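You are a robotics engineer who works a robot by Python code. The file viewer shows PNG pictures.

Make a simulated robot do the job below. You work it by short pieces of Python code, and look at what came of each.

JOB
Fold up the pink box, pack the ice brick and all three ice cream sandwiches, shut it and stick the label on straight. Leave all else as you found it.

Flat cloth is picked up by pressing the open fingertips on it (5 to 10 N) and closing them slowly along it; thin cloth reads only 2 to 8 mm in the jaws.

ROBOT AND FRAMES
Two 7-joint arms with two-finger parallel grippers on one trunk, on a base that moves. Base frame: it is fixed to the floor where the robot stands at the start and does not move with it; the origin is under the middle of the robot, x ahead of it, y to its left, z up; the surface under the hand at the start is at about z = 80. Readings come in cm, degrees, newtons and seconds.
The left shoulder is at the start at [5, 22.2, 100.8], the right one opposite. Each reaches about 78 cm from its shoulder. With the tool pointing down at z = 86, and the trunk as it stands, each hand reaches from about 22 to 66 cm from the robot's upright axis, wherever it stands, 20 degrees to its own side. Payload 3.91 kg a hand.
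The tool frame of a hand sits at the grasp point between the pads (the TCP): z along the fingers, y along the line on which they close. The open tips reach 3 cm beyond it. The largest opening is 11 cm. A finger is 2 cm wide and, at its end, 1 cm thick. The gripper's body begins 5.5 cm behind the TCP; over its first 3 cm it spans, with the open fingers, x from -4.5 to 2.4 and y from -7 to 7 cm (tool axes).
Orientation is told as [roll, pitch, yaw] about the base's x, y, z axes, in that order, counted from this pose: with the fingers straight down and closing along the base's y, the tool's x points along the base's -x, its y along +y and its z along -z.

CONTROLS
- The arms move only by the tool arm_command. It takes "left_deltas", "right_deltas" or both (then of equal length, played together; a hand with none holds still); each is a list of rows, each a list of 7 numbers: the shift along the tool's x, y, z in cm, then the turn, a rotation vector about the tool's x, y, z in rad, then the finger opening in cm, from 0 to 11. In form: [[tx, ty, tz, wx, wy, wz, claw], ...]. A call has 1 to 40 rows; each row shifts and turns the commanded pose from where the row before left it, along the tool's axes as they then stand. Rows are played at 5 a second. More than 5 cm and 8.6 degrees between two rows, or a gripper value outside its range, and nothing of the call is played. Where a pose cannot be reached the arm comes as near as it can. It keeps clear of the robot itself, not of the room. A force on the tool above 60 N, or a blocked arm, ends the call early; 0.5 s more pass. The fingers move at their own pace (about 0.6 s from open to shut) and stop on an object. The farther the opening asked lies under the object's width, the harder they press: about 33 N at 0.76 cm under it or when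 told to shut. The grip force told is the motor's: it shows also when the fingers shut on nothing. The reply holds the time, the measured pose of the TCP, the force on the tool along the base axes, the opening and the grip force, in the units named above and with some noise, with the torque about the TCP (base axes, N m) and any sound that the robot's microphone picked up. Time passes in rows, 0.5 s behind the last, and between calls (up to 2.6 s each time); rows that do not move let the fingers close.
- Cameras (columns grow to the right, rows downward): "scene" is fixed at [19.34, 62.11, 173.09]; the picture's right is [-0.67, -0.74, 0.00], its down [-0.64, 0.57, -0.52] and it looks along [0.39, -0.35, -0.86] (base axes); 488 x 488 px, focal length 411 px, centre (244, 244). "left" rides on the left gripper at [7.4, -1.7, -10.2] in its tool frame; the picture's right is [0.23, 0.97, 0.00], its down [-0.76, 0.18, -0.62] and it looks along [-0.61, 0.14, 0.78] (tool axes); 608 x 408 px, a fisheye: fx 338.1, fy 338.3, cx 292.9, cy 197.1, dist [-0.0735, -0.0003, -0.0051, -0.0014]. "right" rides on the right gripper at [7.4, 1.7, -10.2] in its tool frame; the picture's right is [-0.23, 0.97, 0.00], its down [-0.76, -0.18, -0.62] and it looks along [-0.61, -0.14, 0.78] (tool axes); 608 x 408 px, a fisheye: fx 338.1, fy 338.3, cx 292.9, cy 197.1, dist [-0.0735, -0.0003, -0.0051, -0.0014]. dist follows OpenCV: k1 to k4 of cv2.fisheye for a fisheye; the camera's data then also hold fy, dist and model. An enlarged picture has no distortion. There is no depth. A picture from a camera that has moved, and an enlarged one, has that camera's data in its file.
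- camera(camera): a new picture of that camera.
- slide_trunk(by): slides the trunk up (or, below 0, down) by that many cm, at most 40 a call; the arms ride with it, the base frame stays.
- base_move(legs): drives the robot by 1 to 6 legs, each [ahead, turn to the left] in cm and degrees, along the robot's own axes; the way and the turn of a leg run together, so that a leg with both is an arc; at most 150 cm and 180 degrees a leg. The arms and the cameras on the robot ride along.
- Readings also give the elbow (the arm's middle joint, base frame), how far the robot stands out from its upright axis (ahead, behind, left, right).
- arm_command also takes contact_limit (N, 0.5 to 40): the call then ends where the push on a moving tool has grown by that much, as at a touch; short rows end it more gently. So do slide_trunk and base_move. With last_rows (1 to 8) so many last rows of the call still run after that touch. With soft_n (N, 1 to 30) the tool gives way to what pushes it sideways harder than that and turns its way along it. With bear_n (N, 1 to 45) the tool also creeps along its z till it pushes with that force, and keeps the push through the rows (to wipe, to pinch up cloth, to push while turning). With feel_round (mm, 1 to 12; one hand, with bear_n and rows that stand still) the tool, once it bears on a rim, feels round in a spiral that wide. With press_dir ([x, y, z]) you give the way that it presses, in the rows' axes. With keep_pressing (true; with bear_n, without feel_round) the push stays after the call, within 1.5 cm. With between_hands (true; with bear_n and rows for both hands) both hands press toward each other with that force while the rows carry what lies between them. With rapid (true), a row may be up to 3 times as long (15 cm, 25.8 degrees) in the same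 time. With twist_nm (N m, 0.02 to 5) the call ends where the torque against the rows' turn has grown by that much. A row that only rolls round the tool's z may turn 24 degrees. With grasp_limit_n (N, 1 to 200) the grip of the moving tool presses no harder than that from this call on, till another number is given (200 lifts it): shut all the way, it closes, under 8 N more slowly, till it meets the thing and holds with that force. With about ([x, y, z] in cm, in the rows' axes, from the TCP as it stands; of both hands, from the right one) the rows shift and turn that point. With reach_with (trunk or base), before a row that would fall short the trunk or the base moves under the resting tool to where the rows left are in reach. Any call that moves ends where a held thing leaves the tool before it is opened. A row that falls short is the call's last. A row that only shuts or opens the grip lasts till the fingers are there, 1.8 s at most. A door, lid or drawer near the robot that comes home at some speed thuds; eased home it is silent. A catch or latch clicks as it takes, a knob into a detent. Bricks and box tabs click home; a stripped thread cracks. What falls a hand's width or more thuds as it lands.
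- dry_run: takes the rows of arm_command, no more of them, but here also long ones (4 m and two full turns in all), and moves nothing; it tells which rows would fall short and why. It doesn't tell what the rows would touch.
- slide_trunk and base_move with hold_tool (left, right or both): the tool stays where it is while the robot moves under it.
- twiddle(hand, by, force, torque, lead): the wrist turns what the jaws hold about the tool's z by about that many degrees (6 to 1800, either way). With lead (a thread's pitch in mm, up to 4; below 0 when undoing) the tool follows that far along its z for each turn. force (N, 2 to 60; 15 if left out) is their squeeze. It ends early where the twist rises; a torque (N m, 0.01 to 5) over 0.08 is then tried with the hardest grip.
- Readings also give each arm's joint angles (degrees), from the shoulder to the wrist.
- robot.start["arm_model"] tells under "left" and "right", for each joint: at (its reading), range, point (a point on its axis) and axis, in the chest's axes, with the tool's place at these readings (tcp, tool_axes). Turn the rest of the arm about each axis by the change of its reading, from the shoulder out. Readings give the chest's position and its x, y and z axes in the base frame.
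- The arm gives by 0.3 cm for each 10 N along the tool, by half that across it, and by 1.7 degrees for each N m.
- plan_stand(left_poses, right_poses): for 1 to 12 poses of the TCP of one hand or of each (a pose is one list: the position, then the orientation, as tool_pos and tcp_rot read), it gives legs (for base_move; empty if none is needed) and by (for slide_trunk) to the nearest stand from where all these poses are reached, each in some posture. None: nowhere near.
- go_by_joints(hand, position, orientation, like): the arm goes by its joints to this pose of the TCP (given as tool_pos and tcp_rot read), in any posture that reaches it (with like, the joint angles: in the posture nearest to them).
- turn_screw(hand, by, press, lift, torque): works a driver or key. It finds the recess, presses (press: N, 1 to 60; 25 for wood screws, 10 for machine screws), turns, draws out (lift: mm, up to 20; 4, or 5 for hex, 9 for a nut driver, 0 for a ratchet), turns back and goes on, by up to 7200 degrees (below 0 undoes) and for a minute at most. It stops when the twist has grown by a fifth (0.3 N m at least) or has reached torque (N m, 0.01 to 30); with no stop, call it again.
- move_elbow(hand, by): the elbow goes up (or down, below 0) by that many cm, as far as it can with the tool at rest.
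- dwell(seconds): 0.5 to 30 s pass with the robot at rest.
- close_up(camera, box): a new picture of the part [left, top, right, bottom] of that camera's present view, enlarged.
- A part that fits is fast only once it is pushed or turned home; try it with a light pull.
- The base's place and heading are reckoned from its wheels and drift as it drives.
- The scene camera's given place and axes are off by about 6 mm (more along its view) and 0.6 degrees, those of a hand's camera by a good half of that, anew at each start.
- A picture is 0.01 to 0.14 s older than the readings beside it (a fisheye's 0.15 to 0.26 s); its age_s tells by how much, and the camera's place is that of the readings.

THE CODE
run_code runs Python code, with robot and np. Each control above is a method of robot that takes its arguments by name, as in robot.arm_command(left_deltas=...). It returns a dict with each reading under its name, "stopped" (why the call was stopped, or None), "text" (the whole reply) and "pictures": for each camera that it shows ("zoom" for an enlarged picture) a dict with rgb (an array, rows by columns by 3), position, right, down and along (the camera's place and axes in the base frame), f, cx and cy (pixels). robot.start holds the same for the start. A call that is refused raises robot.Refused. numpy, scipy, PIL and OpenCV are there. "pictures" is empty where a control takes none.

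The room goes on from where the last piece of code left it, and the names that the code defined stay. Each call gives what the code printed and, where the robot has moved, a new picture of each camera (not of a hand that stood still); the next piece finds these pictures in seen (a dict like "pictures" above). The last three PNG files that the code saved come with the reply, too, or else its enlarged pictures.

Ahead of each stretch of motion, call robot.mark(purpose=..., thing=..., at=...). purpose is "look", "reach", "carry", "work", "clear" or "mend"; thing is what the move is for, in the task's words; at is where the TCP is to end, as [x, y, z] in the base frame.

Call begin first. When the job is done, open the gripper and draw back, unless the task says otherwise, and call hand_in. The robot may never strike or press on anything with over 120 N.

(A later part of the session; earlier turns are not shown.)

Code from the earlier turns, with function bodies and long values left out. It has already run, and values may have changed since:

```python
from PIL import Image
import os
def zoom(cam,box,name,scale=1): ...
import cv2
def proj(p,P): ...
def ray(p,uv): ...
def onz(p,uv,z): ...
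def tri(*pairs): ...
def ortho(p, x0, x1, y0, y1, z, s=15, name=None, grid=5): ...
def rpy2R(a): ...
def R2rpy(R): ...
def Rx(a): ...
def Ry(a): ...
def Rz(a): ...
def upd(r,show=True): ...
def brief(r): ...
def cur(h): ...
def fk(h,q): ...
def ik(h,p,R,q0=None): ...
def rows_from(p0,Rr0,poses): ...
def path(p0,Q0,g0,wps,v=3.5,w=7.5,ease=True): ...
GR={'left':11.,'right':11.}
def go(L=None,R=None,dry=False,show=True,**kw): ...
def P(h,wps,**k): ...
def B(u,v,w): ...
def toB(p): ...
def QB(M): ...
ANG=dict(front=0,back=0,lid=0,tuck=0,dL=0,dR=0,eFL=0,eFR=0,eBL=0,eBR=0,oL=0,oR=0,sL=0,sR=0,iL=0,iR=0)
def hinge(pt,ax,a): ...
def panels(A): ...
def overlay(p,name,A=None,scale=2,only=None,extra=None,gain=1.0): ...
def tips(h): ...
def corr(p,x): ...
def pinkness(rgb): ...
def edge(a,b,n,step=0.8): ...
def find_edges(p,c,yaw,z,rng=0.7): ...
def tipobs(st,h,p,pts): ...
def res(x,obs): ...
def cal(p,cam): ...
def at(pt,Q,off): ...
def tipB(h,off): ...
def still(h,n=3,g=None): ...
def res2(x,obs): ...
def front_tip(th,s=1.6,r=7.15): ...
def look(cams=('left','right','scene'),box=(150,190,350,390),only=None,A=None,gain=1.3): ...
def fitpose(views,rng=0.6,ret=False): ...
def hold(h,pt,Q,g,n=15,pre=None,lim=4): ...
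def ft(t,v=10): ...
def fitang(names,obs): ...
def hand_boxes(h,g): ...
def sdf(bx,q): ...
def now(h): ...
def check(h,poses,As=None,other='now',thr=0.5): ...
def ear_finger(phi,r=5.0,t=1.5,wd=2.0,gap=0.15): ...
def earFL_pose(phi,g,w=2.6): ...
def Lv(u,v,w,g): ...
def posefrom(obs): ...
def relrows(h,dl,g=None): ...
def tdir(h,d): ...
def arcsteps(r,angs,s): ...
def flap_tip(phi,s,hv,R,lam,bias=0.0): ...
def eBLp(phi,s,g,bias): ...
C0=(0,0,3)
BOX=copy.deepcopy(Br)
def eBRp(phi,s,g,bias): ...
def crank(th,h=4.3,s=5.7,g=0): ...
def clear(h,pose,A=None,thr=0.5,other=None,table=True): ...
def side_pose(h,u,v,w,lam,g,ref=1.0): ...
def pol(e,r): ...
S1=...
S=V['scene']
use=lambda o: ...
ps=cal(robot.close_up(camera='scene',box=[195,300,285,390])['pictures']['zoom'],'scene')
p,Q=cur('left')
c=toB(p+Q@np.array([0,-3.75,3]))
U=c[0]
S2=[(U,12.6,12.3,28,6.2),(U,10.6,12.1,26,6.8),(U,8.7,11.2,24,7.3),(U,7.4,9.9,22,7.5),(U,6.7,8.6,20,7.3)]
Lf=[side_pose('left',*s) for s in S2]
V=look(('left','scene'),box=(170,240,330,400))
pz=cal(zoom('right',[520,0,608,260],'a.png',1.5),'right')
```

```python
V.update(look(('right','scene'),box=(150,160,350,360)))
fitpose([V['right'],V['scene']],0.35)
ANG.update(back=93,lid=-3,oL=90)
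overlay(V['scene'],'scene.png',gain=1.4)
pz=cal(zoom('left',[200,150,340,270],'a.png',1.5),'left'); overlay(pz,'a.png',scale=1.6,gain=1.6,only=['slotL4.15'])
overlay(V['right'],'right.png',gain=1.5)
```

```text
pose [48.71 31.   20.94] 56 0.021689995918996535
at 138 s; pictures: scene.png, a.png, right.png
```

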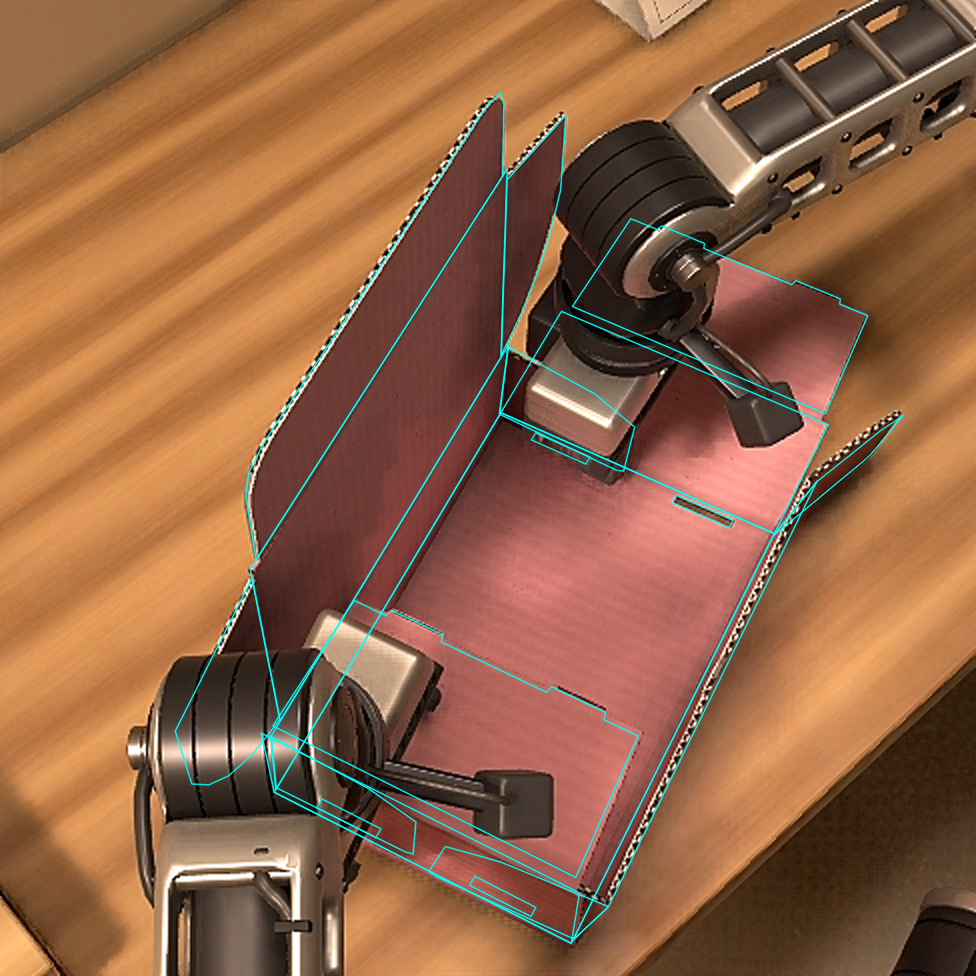

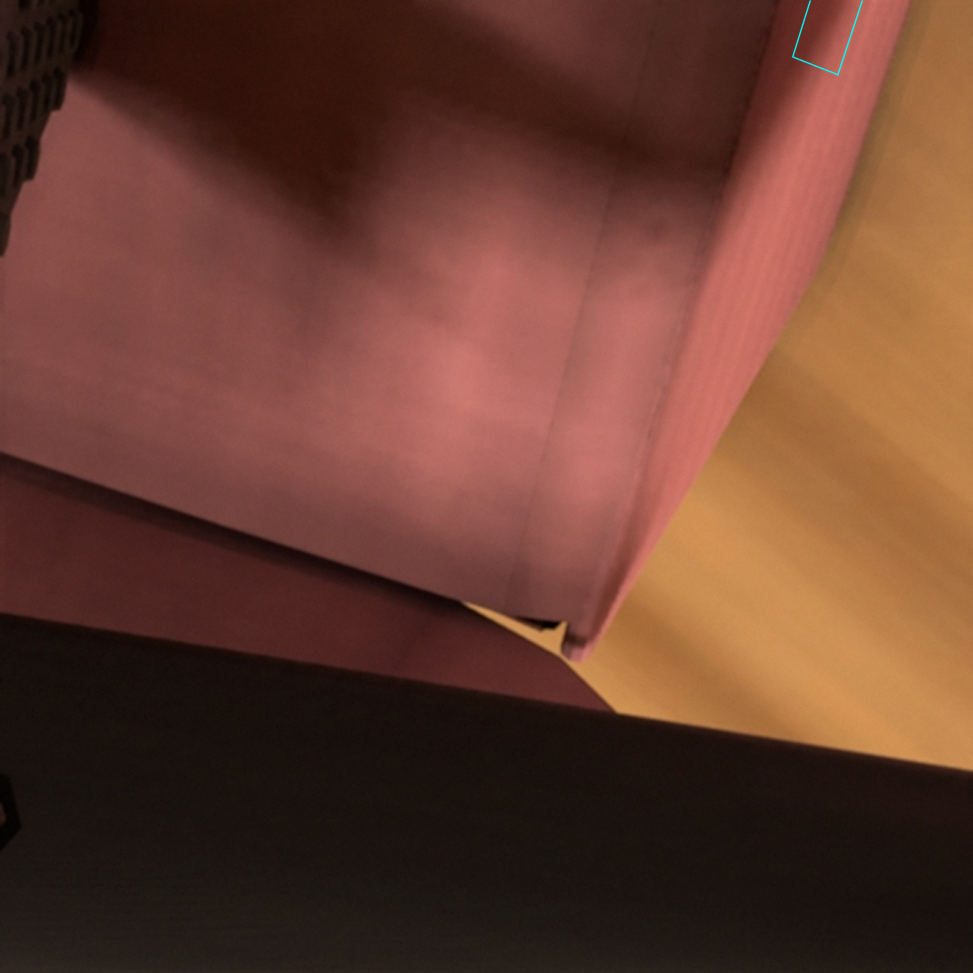

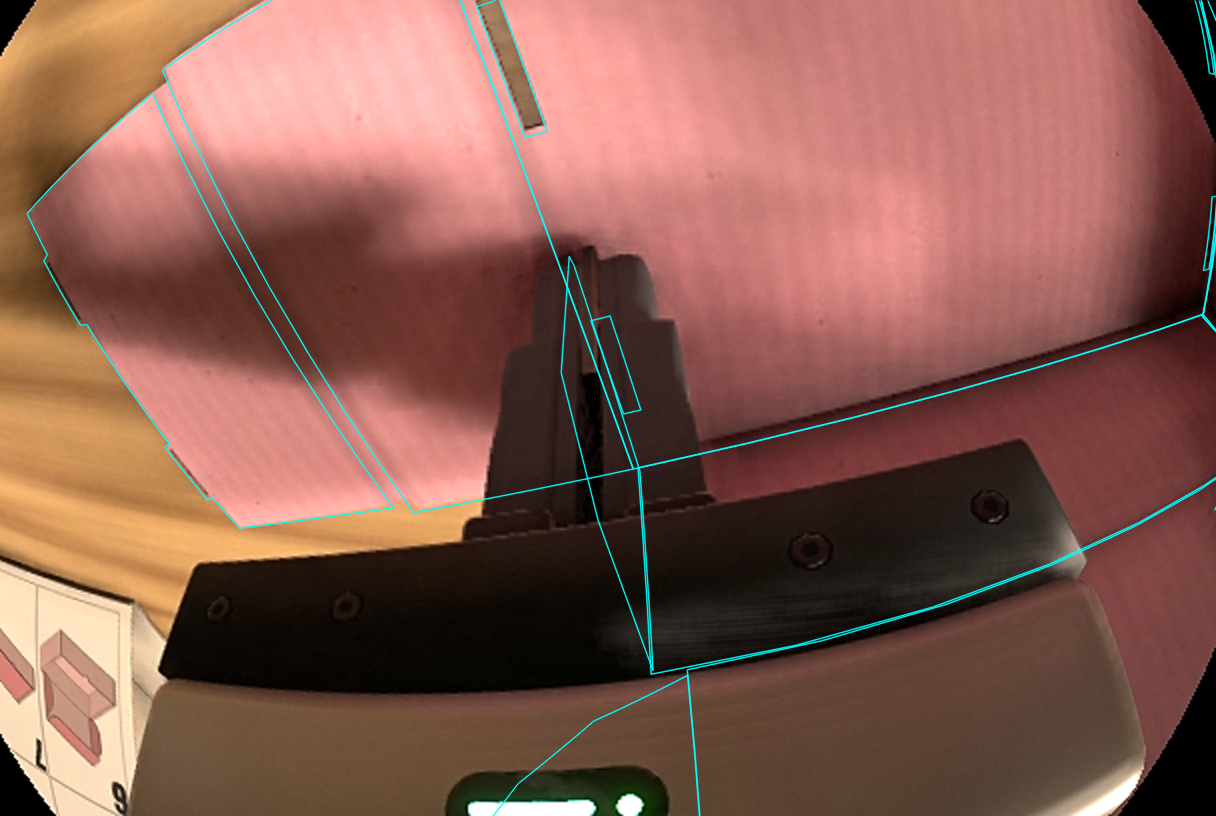

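```python
r=upd(robot.arm_command(right_deltas=still('right',3),bear_n=12,keep_pressing=True),False)
p,Q=cur('left'); c=toB(p+Q@np.array([0,-3.67,3])); print(c); U=c[0]-0.15
S3=[(U,7.3,7.3,17,6.0),(U,7.3,6.1,14,5.5),(U,7.7,4.6,9,4.95),(U,8.3,3.7,6,4.3),(U,9.1,3.0,3,3.5),(U,9.9,2.5,1,2.7)]
Lf=[side_pose('left',*s,ref=0) for s in S3]
check('left',Lf,[dict(oL=90,sL=b,iL=b) for b in(47,55,66,72,77,82)],thr=0.8)
robot.mark(purpose='work',thing='pink box left inner wall',at=[float(x) for x in Lf[-1][0]])
r=go(L=Lf+[Lf[-1]]*2,contact_limit=15)
ANG.update(oL=90,sL=90,iL=74)
V=look(('left','scene'),box=(170,240,330,400))
pz=cal(zoom('right',[520,0,608,260],'a.png',1.5),'right'); overlay(pz,'a.png',scale=1.6,gain=1.6)
```

```text
[2.42 7.92 8.41]
0 [ 2.3 11.   9.3] 6.0 {'oL': 90, 'sL': 47, 'iL': 47} ['tip-/iL -0.23']
1 [ 2.3 10.7  8.3] 5.5 {'oL': 90, 'sL': 55, 'iL': 55} ['tip+/eBL 0.78', 'tip+/oL 0.49', 'tip-/iL -0.11']
2 [ 2.3 10.6  7.2] 5.0 {'oL': 90, 'sL': 66, 'iL': 66} ['tip+/eBL 0.75', 'tip+/oL 0.46', 'tip-/iL 0.21']
3 [ 2.3 10.8  6.5] 4.3 {'oL': 90, 'sL': 72, 'iL': 72} ['tip+/eBL 0.72', 'tip+/oL 0.43', 'fing+/oL 0.68', 'tip-/iL 0.31']
4 [ 2.3 11.   5.9] 3.5 {'oL': 90, 'sL': 77, 'iL': 77} ['tip+/eBL 0.74', 'tip+/oL 0.46', 'fing+/oL 0.57', 'tip-/iL 0.16']
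5 [ 2.3 11.3  5.5] 2.7 {'oL': 90, 'sL': 82, 'iL': 82} ['tip+/eBL 0.74', 'fing+/eBL 0.77', 'tip+/oL 0.45', 'fing+/oL 0.49', 'tip-/iL 0.16', 'fing-/iL 0.79']
t: 142.0 | left_tool_pos: [46.97, 42.2, 85.43] | left_tcp_rot: [-1.2, -0.1, 20.6] | left_force: [0.6, -3.5, 2.1] | left_mean force: [1.49, -2.9, 3.15] | left_moment: [-0.15, 0.0, 0.01] | left_gripper_width: 2.71 | left_grasp_force: 2.0 | right_tool_pos: [54.18, 20.72, 84.28] | right_tcp_rot: [0.4, -0.4, 17.2] | right_force: [-0.6, -3.0, 11.8] | right_mean force: [-0.97, -3.37, 12.59] | right_still pressing with: 12 | right_moment: [-0.08, -0.54, -0.13] | right_gripper_width: 0.23 | right_grasp_force: 33.1 | left joints allow a turn about the tool's z of: [240.0, -100.0]
at 142 s; pictures: scene, left, left.png, scene.png, a.png
```

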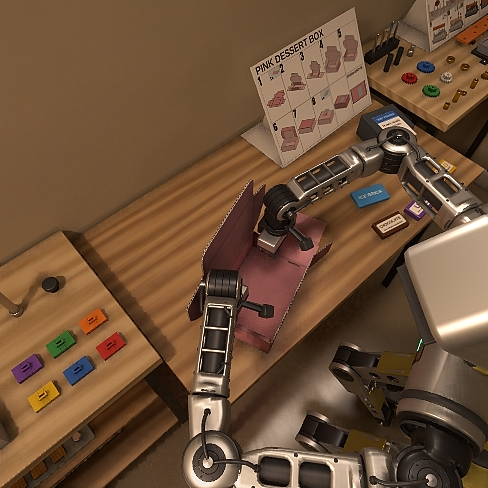

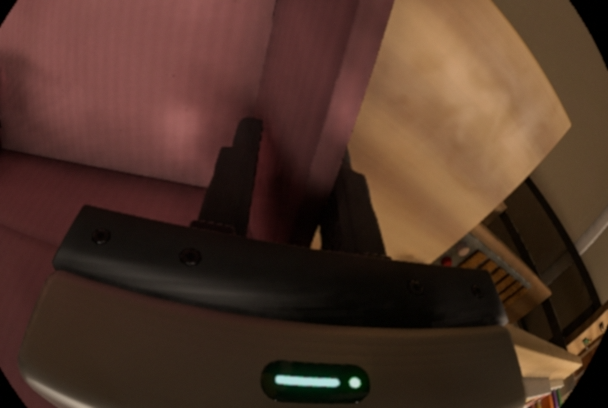

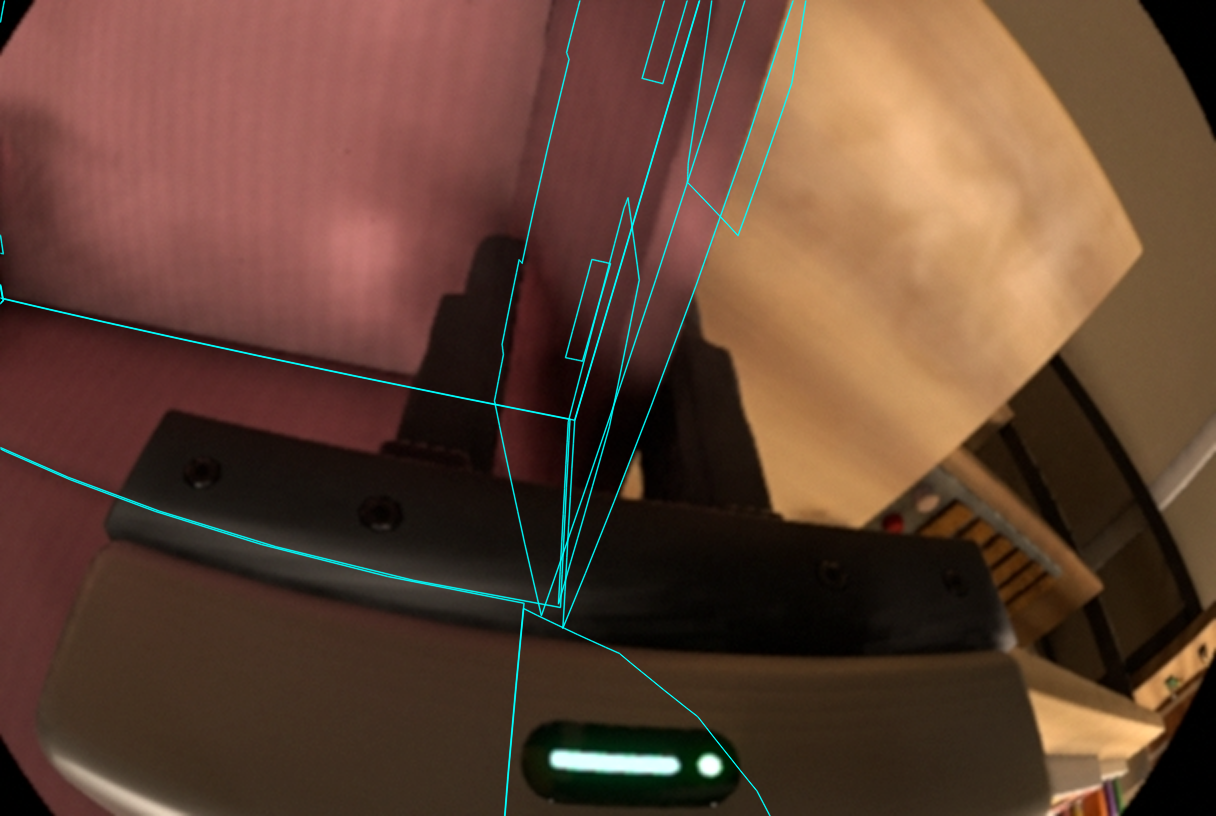

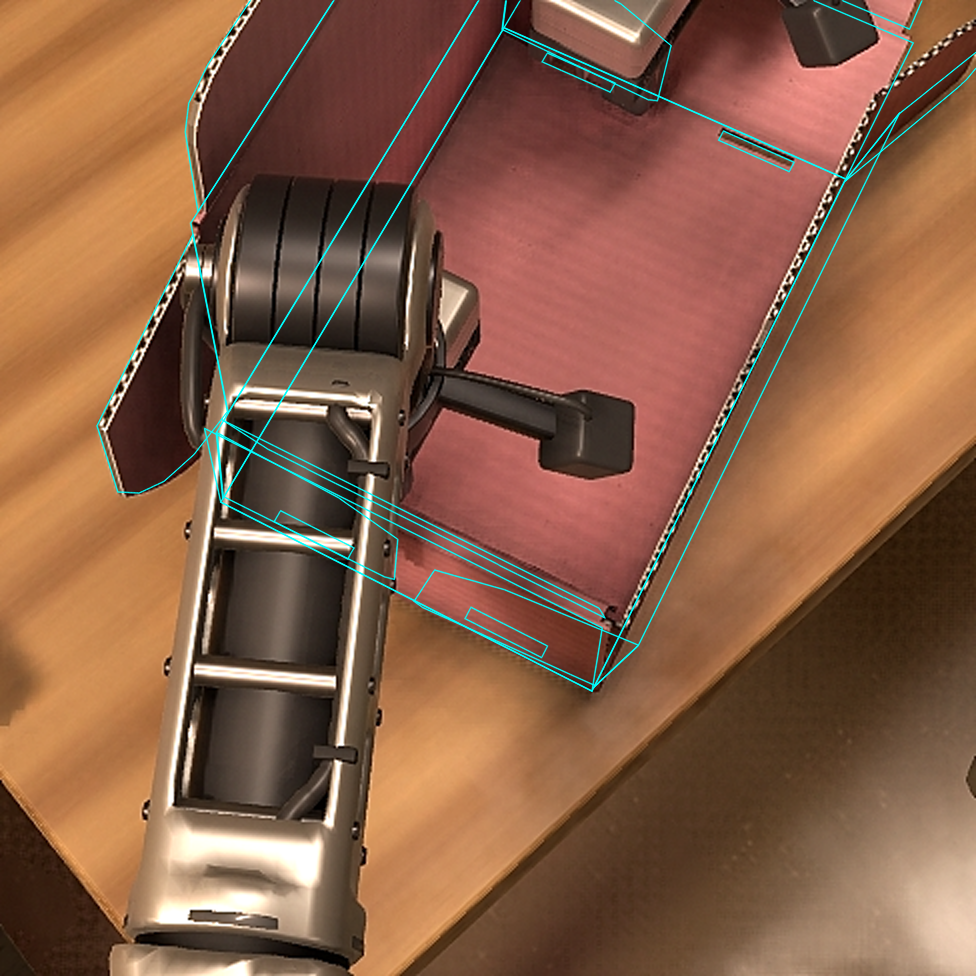

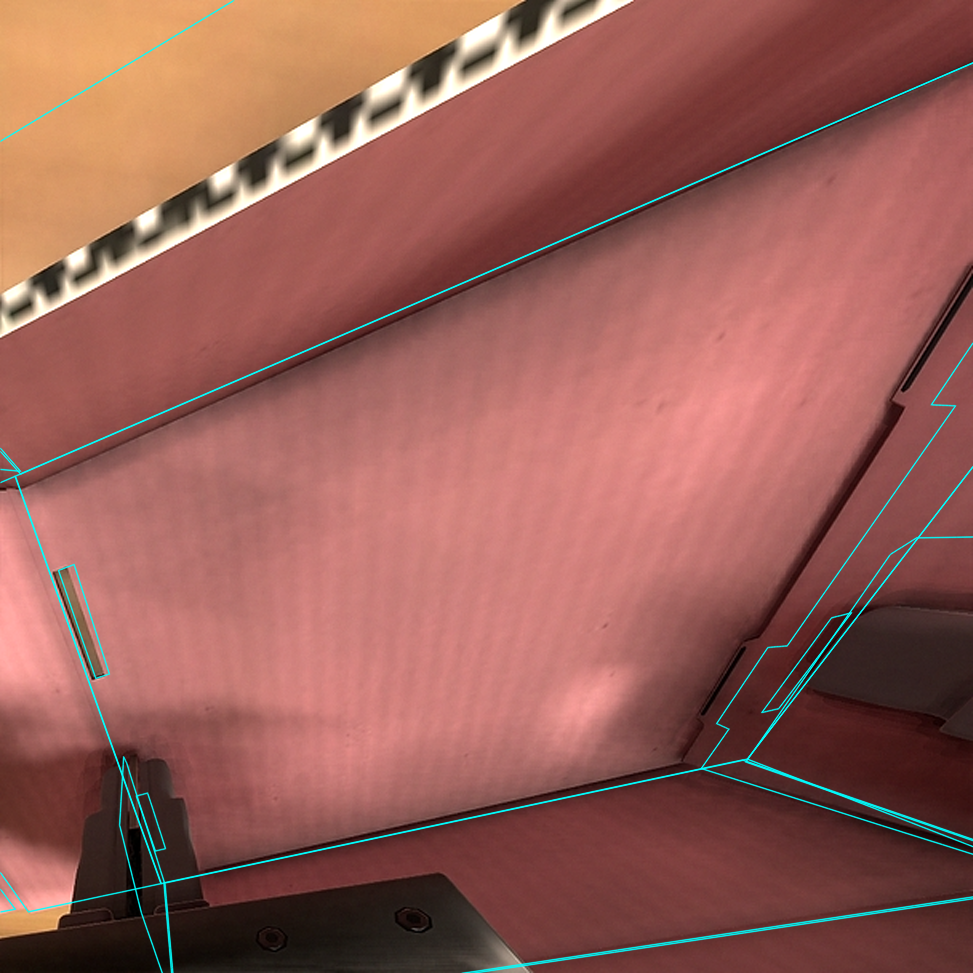

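```python
QV=QB(np.eye(3))
Lf=[(at((U,v,w),QV,C0),QV,g) for v,w,g in[(11.45,2.3,2.0),(11.6,2.2,1.4),(11.7,2.1,0.9),(11.72,2.05,0.4),(11.72,2.0,0),(11.72,2.0,0),(11.72,2.0,0),(11.72,2.0,0)]]
r=go(L=Lf); print(r['text'])
ANG.update(oL=90,sL=90,iL=90,front=88,eFL=90)
V=look(('left',))
pz=cal(zoom('right',[560,20,608,200],'a.png',1.5),'right'); overlay(pz,'a.png',scale=1.8,gain=2.0,only=['slotL4.15','slotL-4.15'])
```

```text
t: 143.7 | left_tool_pos: [46.6, 42.94, 85.52] | left_tcp_rot: [0.6, -0.2, 21.4] | left_force: [-1.6, 1.3, 14.2] | left_mean force: [-1.24, 1.28, 13.88] | left_moment: [-0.05, 0.07, 0.19] | left_gripper_width: 0.85 | left_grasp_force: 33.3 | right_tool_pos: [54.17, 20.74, 84.28] | right_tcp_rot: [0.3, -0.4, 17.3] | right_force: [0.8, -2.4, 12.0] | right_mean force: [0.59, -2.62, 11.68] | right_still pressing with: 12 | right_moment: [-0.14, -0.48, -0.13] | right_gripper_width: 0.23 | right_grasp_force: 33.1 | left joints allow a turn about the tool's z of: [240.0, -100.0]
t: 143.7
left_tool_pos: [46.6, 42.94, 85.52]
left_tcp_rot: [0.6, -0.2, 21.4]
left_force: [-1.6, 1.3, 14.2]
left_mean force: [-1.24, 1.28, 13.88]
left_moment: [-0.05, 0.07, 0.19]
left_gripper_width: 0.85
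left_grasp_force: 33.3
left_joint angles: [83.6, 28.6, -83.9, 94.4, 84.3, -93.9, 68.7]
left_elbow: [25.66, 62.55, 102.95]
right_tool_pos: [54.17, 20.74, 84.28]
right_tcp_rot: [0.3, -0.4, 17.3]
right_force: [0.8, -2.4, 12.0]
right_mean force: [0.59, -2.62, 11.68]
right_still pressing with: 12
right_moment: [-0.14, -0.48, -0.13]
right_gripper_width: 0.23
right_grasp_force: 33.1
right_joint angles: [89.9, 35.9, -94.4, 96.6, -90.7, 85.2, -118.5]
right_elbow: [46.55, -6.97, 105.36]
left joints allow a turn about the tool's z of: [240.0, -100.0]
trunk travel left (down, up): [-29.8, 18.4]
robot x, y, heading: [6.03, 19.9, 18.0]
stands out: [50.6, 29.3, 40.9, 44.3]
chest position: [6.04, 19.78, 105.75]
chest axes: [[0.9511, 0.309, 0.0021], [-0.309, 0.9511, 0.0], [-0.002, -0.0006, 1.0]]
at 144 s; pictures: scene, left, left.png, a.png
```

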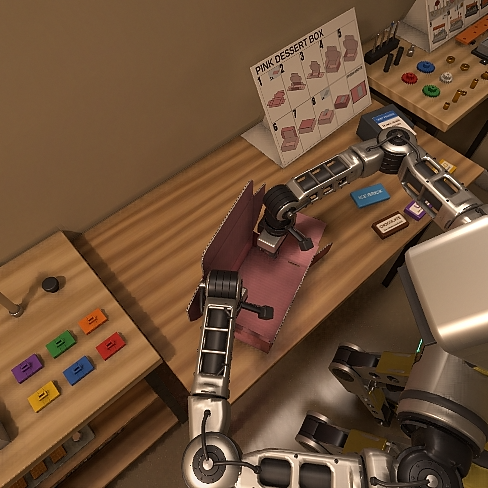

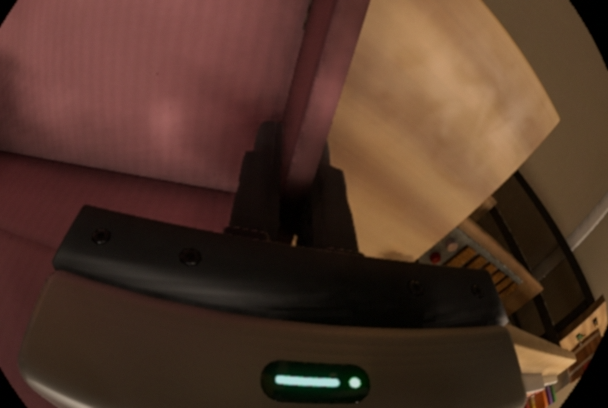

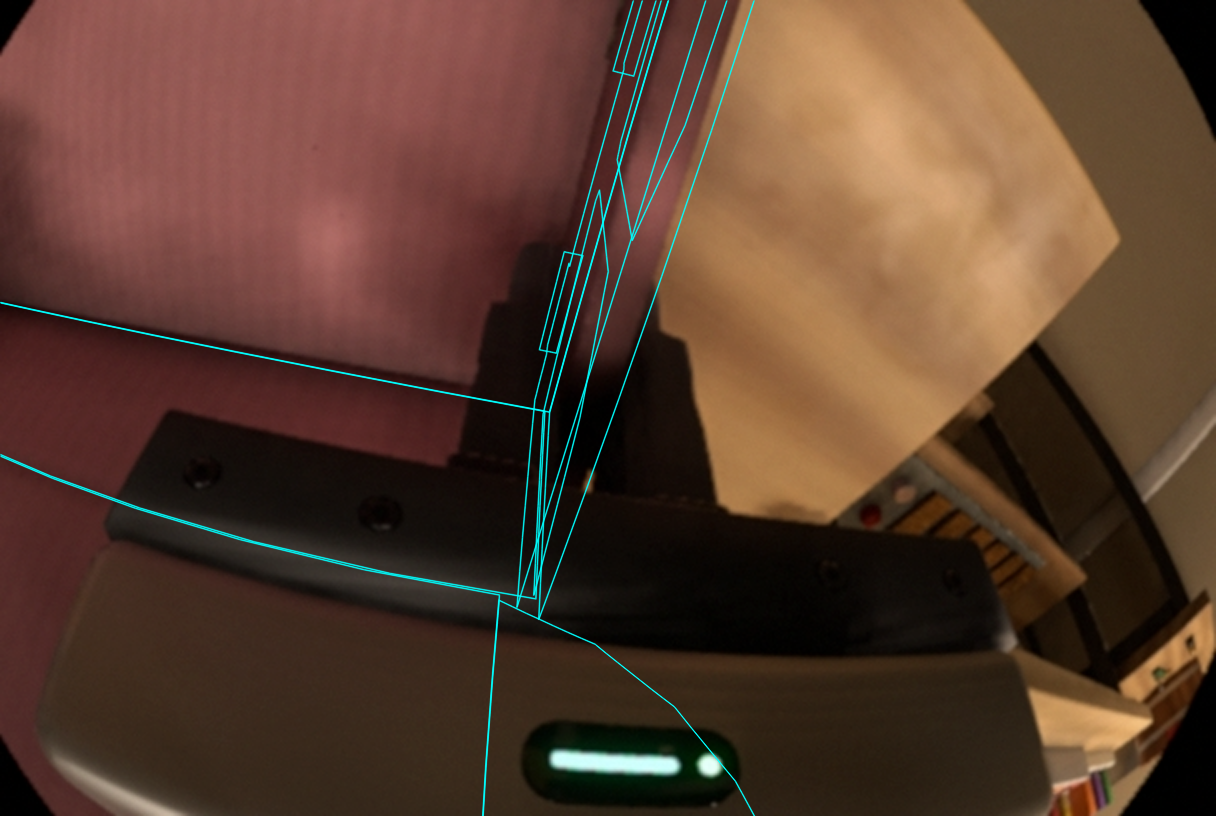

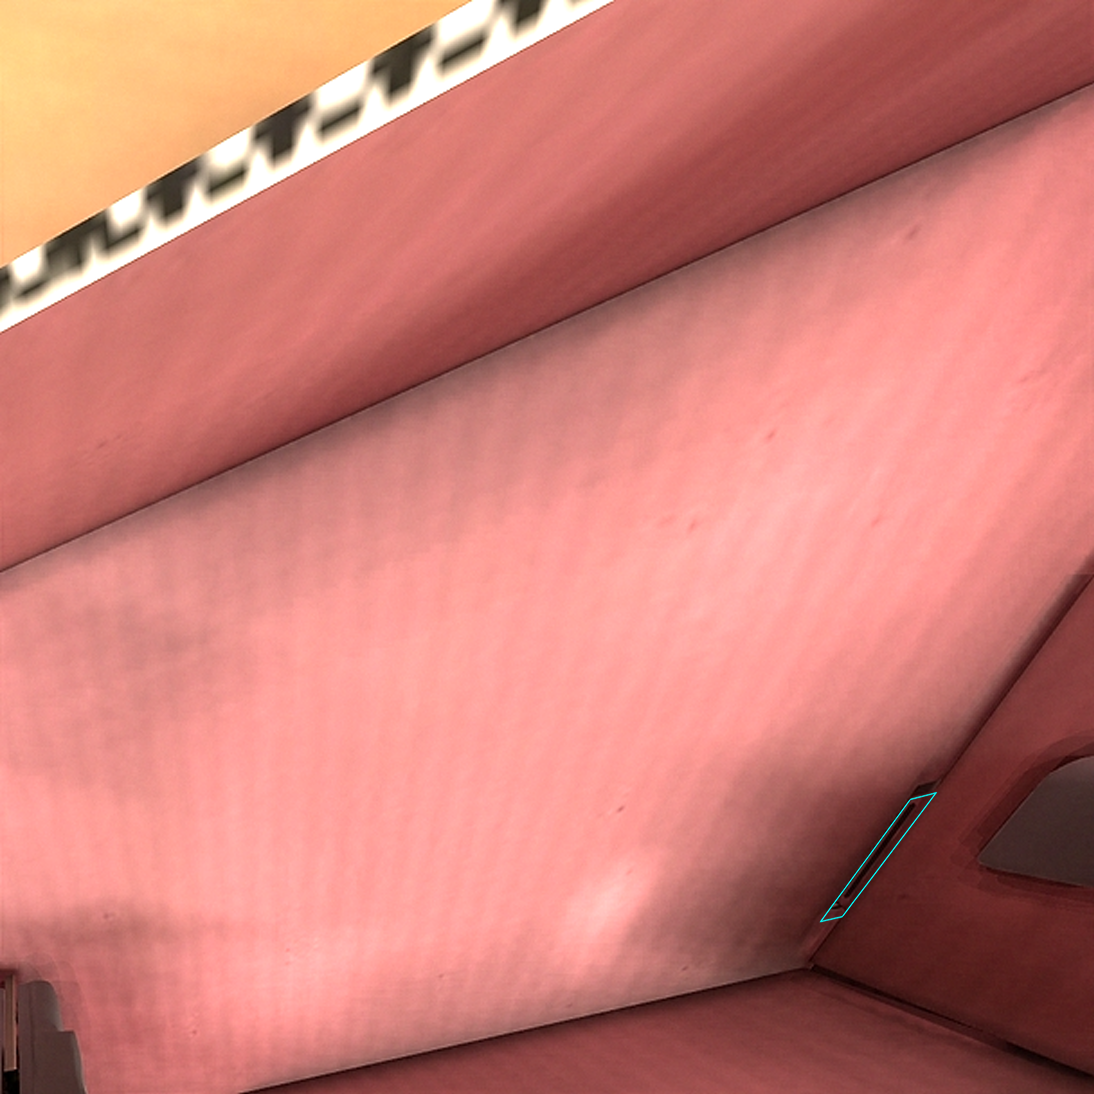

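```python
def zg(cam,box,name,scale=1.5,gamma=0.6):
    p=cal(robot.close_up(camera=cam,box=box)['pictures']['zoom'],cam)
    im=(255*(p['rgb']/255.)**gamma).astype(np.uint8); Image.fromarray(cv2.resize(im,None,fx=scale,fy=scale,interpolation=cv2.INTER_CUBIC)).save(name); return p
p1=zg('right',[580,90,608,160],'a.png')
p2=zg('left',[260,0,380,110],'b.png')
print(p1['rgb'].shape,p1['f'])
```

```text
(608, 608, 3) 1129.4
at 144 s; pictures: a.png, b.png
```

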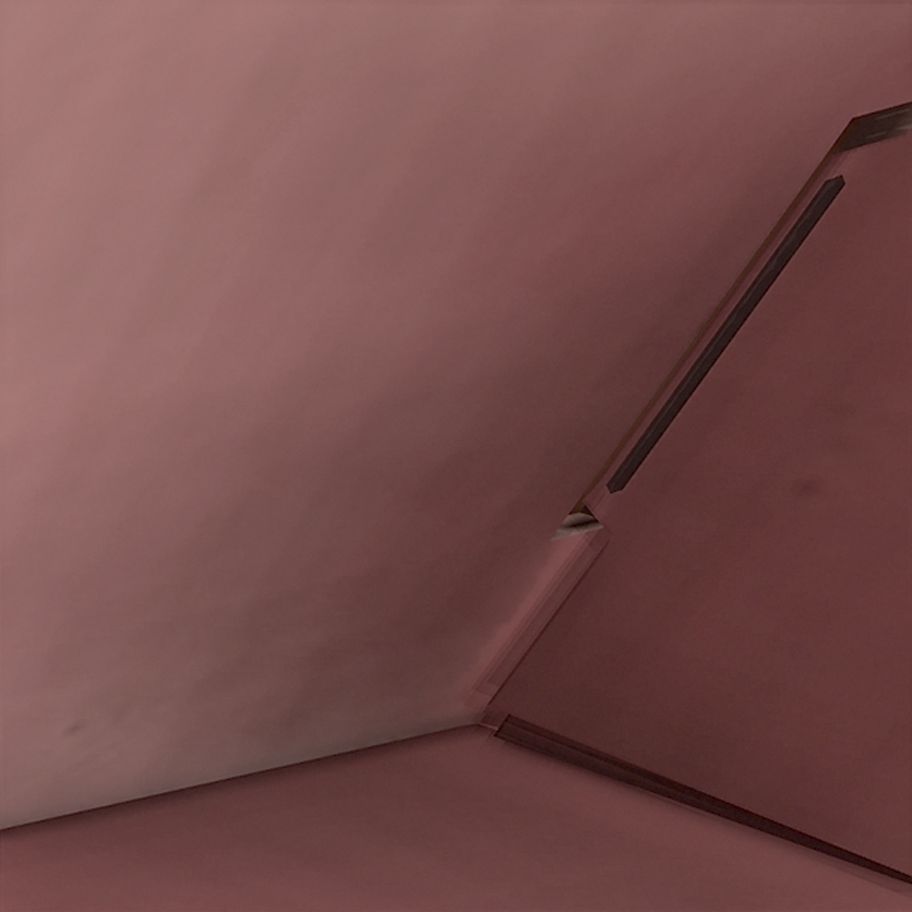

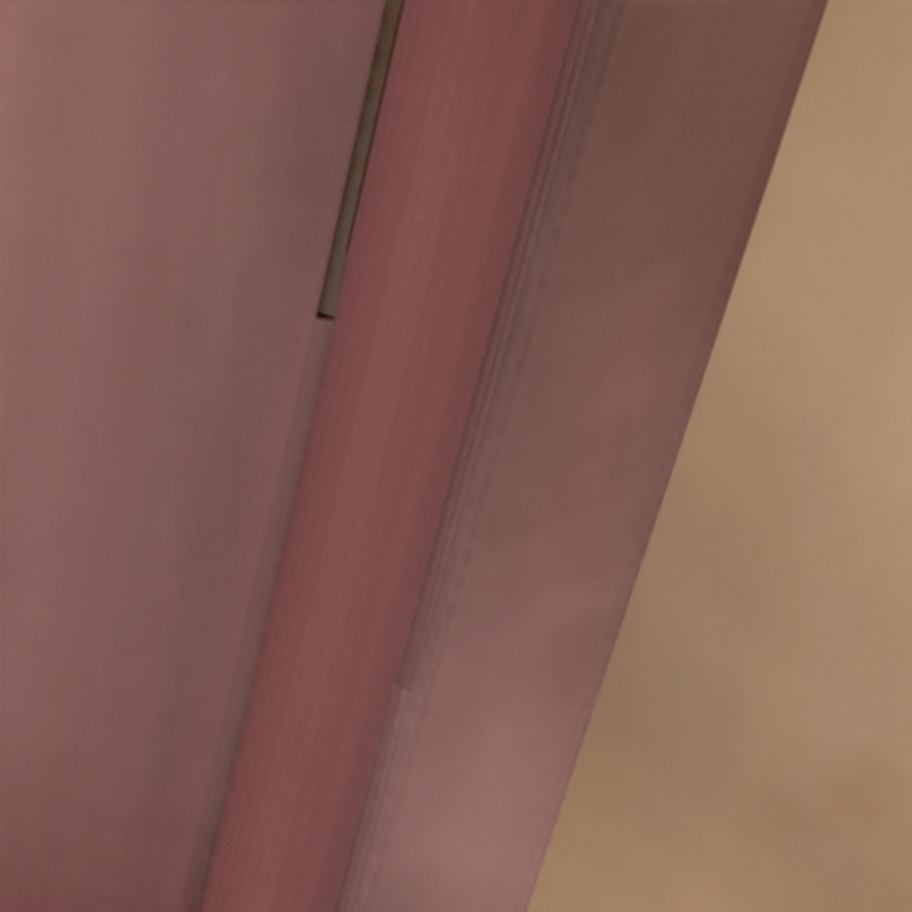

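```python
r=upd(robot.arm_command(left_deltas=relrows('left',[(0,0,0)]*3+[(0,0,-0.25)]*3+[(0,0,0)]*3,0),grasp_limit_n=6))
print([l for l in r['text'].split('\n') if 'sound' in l or 'click' in l or 'heard' in l])
p1=zg('right',[580,90,608,160],'a.png')
p2=zg('left',[260,0,380,110],'b.png')
```

```text
t: 145.6 | left_tool_pos: [46.51, 42.97, 84.34] | left_tcp_rot: [0.2, -0.3, 21.3] | left_force: [-0.9, 0.7, 7.1] | left_mean force: [-0.11, 0.75, 7.25] | left_moment: [-0.01, -0.04, 0.1] | left_gripper_width: 0.95 | left_grasp_force: 6.8 | right_tool_pos: [54.17, 20.75, 84.28] | right_tcp_rot: [0.3, -0.3, 17.3] | right_force: [-0.8, -2.9, 11.3] | right_mean force: [-0.33, -2.63, 11.65] | right_still pressing with: 12 | right_moment: [-0.09, -0.48, -0.18] | right_gripper_width: 0.23 | right_grasp_force: 33.0 | left joints allow a turn about the tool's z of: [240.0, -100.0] | heard: click, click
['heard: click, click']
at 146 s; pictures: scene, left, a.png, b.png
```

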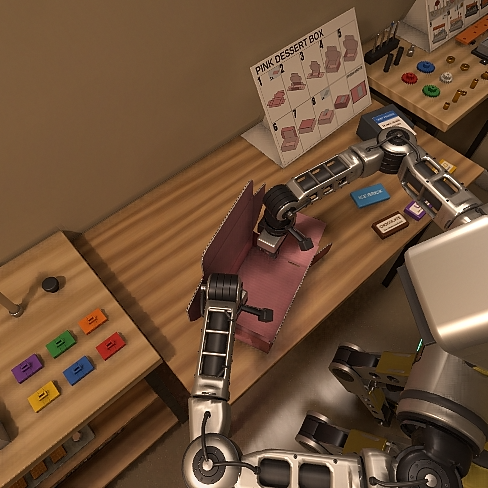

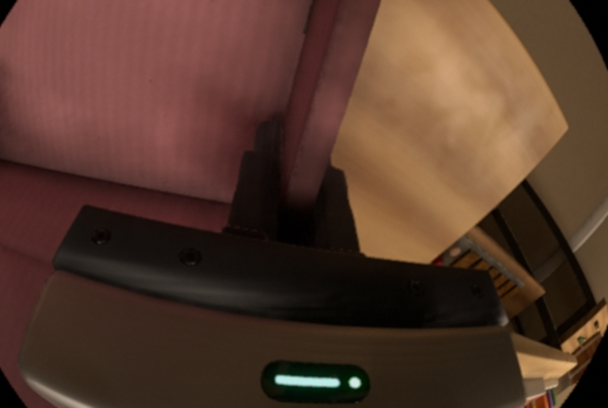

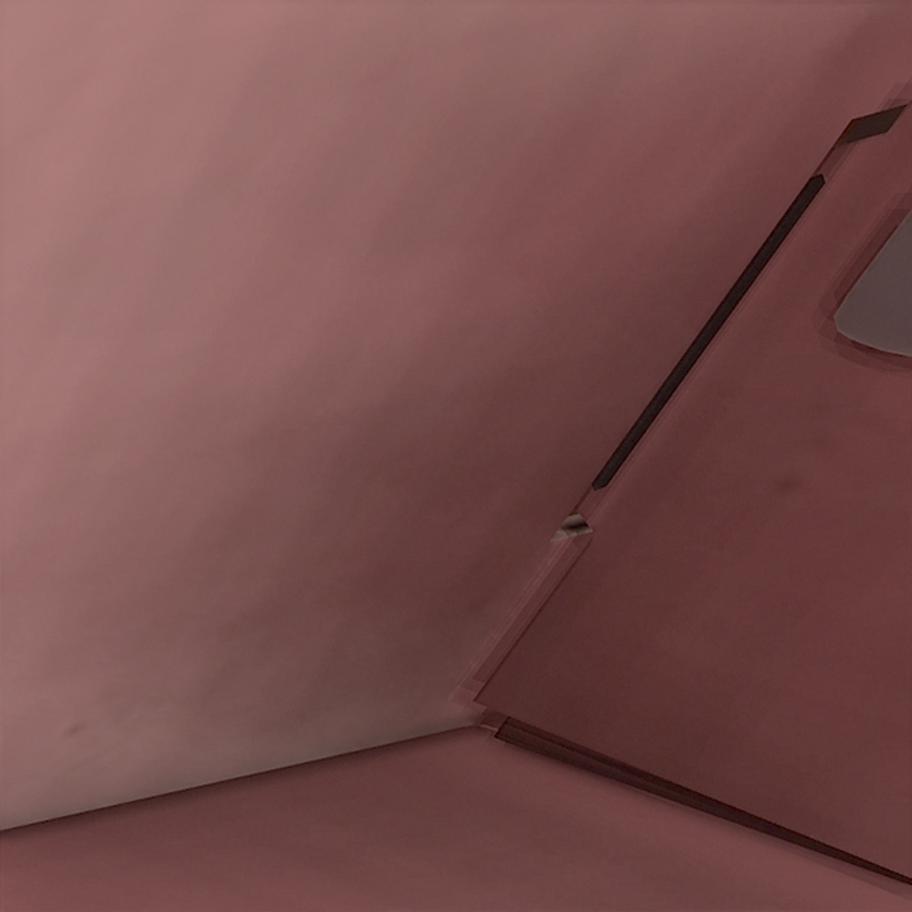

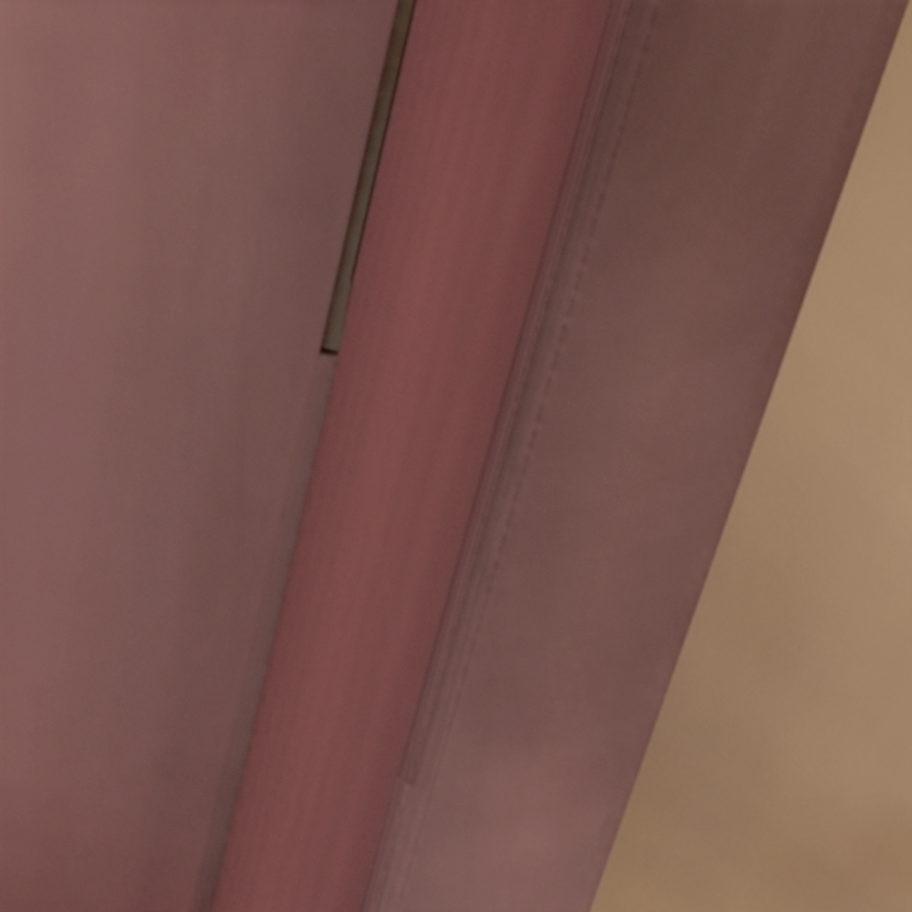

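```python
r=upd(robot.arm_command(left_deltas=still('left',3,0),grasp_limit_n=15),False); GR['left']=0.9
V=look(('right','scene'),box=(170,170,370,370))
use=lambda o:o[1]<0 and abs(o[0])<8
fitpose([V['right'],V['scene']],0.35)
ANG.update(back=92,lid=-3,eBR=92,front=88); overlay(V['scene'],'scene.png',gain=1.3); os.remove('right.png')
QV=QB(np.eye(3))
def earFR_pose(phi,r=4.9,w=1.0,g=0.0):
    c=np.array([-8.15,11.95])+ear_finger(phi,r=r,t=2.0,wd=2.9)
    return (at((c[0],-c[1],w),QV,C0),QV,g)
c=tipB('right',C0); print(c,tipB('left',C0))
p0=earFR_pose(-36)
Rapp=[(at((c[0],c[1],c[2]+0.2),QV,C0),QV,1.6),(at((c[0],c[1]-0.1,c[2]+1.5),QV,C0),QV,2.6),(at((c[0]-0.5,c[1]-0.3,5.0),QV,C0),QV,2.8),(at((-1.0,-12.5,8.0),QV,C0),QV,2.5),(at((-4.8,-13.5,9.2),QV,C0),QV,1.5),(at((-8.8,-14.6,9.2),QV,C0),QV,0.5),(p0[0]+[0,0,7.4],QV,0),(p0[0]+[0,0,3.7],QV,0),p0]
phis=[-22,-3,17,37,57,77,97,116,134,149,160]
rs=[5.3,5.3,5.2,5.05,4.9,4.8,4.8,4.9,5.0,5.1,5.1]
Rf=[earFR_pose(f,r) for f,r in zip(phis,rs)]
check('right',Rapp); check('right',Rf,[dict(eFR=f) for f in phis])
r=go(R=Rapp+Rf,dry=True)
```

```text
pose [48.86 30.93 21.22] 56 0.020896293532278953
[  1.29 -11.4    1.25] [ 2.17 12.08  1.29]
0 [  1.3 -11.4   4.5] 1.6  ['tip-/eBR 0.45', 'fing-/eBR 0.44']
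1 [  1.3 -11.5   5.8] 2.6  []
2 [  0.8 -11.7   8. ] 2.8  []
3 [ -1.  -12.5  11. ] 2.5  []
4 [ -4.8 -13.5  12.2] 1.5  []
5 [ -8.8 -14.6  12.2] 0.5  []
6 [-12.5 -14.8  11.4] 0  []
7 [-12.5 -14.8   7.7] 0  []
8 [-12.5 -14.8   4. ] 0.0  []
0 [-11.6 -16.3   4. ] 0.0 {'eFR': -22} ['tip-/eFR 0.37', 'fing-/eFR 0.10']
1 [ -9.7 -17.2   4. ] 0.0 {'eFR': -3} ['tip+/eFR 0.28', 'fing+/eFR 0.15', 'tip-/eFR 0.23', 'fing-/eFR 0.10']
2 [ -8.1 -17.4   4. ] 0.0 {'eFR': 17} ['tip+/eFR 0.33', 'fing+/eFR 0.06']
3 [ -6.6 -17.1   4. ] 0.0 {'eFR': 37} ['tip+/eFR 0.47', 'fing+/eFR 0.08']
4 [ -5.1 -16.2   4. ] 0.0 {'eFR': 57} ['fing+/eFR 0.06']
5 [ -3.9 -14.8   4. ] 0.0 {'eFR': 77} ['fing+/eFR 0.09']
6 [ -3.2 -13.1   4. ] 0.0 {'eFR': 97} ['fing+/eFR 0.10']
7 [ -2.9 -11.5   4. ] 0.0 {'eFR': 116} ['fing+/eFR 0.14']
8 [-3.2 -9.8  4. ] 0.0 {'eFR': 134} ['tip+/eFR 0.40', 'fing+/eFR 0.17']
9 [-4.  -8.5  4. ] 0.0 {'eFR': 149} ['tip+/eFR 0.29', 'fing+/eFR 0.13']
10 [-4.9 -7.7  4. ] 0.0 {'eFR': 160} ['tip+/eFR 0.26', 'fing+/eFR 0.16']
dry: every row is in reach
at 146 s; pictures: scene, scene.png
```

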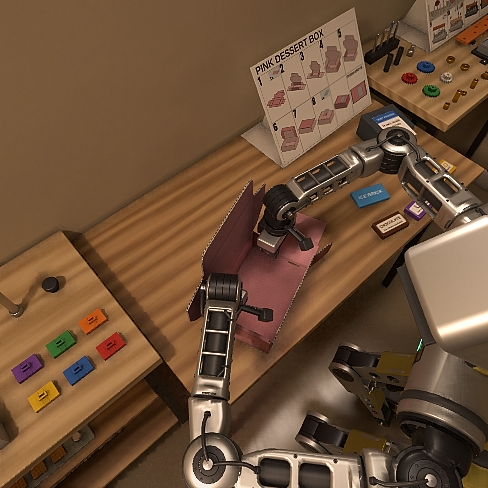

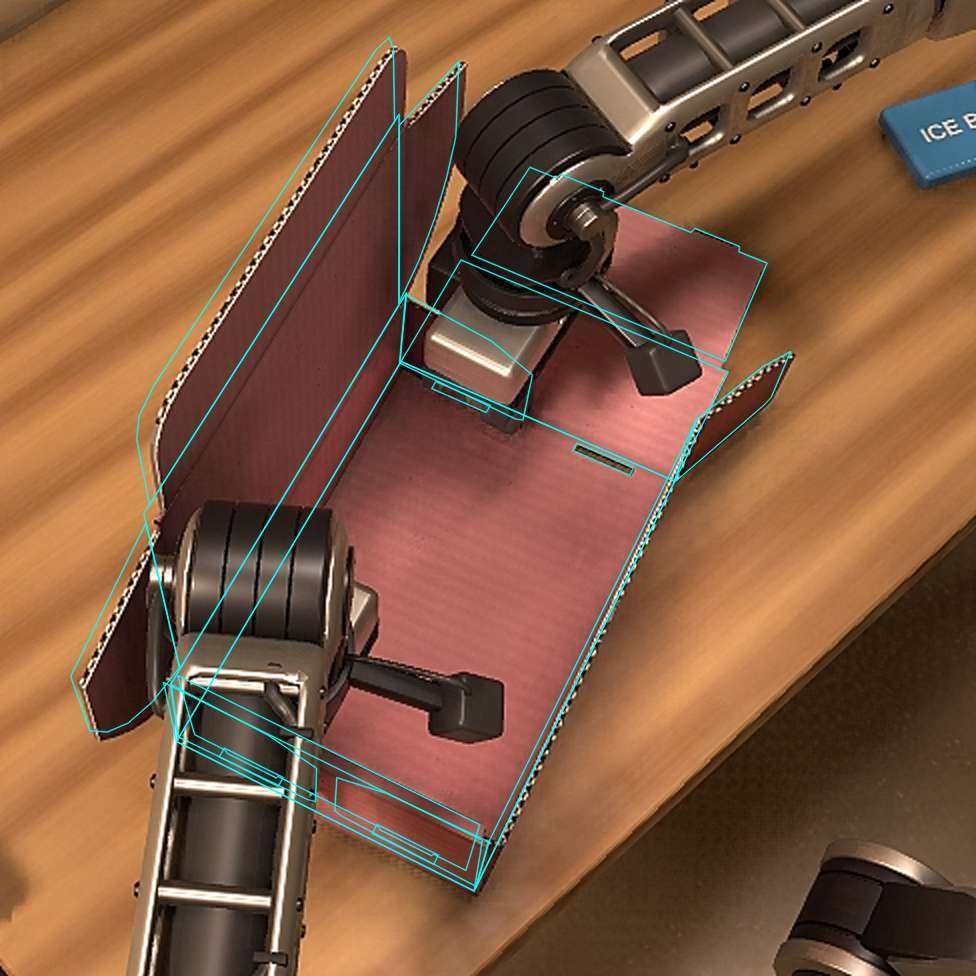

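```python
GR['left']=0
robot.mark(purpose='work',thing='pink box (hold it by its left wall)',at=[float(x) for x in cur('left')[0]])
r=upd(robot.arm_command(left_deltas=still('left',3,0),grasp_limit_n=28,bear_n=12,keep_pressing=True))
robot.mark(purpose='reach',thing='pink box right front ear',at=[float(x) for x in Rapp[-1][0]])
r=go(R=[Rapp[0]]+Rapp,grasp_limit_n=10)
V=look(('right','scene'),box=(170,170,370,370))
```

```text
t: 147.1 | left_tool_pos: [46.51, 42.97, 84.32] | left_tcp_rot: [0.3, -0.2, 21.3] | left_force: [0.3, 1.1, 11.9] | left_mean force: [0.32, 1.13, 10.86] | left_still pressing with: 12 | left_moment: [-0.02, 0.19, 0.2] | left_gripper_width: 0.92 | left_grasp_force: 32.6 | right_tool_pos: [54.17, 20.74, 84.28] | right_tcp_rot: [0.3, -0.3, 17.3] | right_force: [-0.5, -2.7, 12.5] | right_mean force: [-0.01, -2.34, 11.7] | right_still pressing with: 12 | right_moment: [-0.1, -0.48, -0.14] | right_gripper_width: 0.23 | right_grasp_force: 33.3 | left joints allow a turn about the tool's z of: [240.0, -100.0]
t: 150.3 | left_tool_pos: [46.51, 42.96, 84.32] | left_tcp_rot: [0.3, -0.2, 21.2] | left_force: [-1.4, 1.8, 11.4] | left_still pressing with: 12 | left_moment: [-0.03, 0.09, 0.19] | left_gripper_width: 0.92 | left_grasp_force: 33.0 | right_tool_pos: [42.35, 12.57, 83.85] | right_tcp_rot: [0.5, 1.1, 21.4] | right_force: [0.1, -0.6, 0.1] | right_moment: [-0.04, -0.03, -0.03] | right_gripper_width: 0.01 | right_grasp_force: 3.9 | right joints allow a turn about the tool's z of: [280.0, -60.0]
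at 150 s; pictures: scene, right, right.png, scene.png
```

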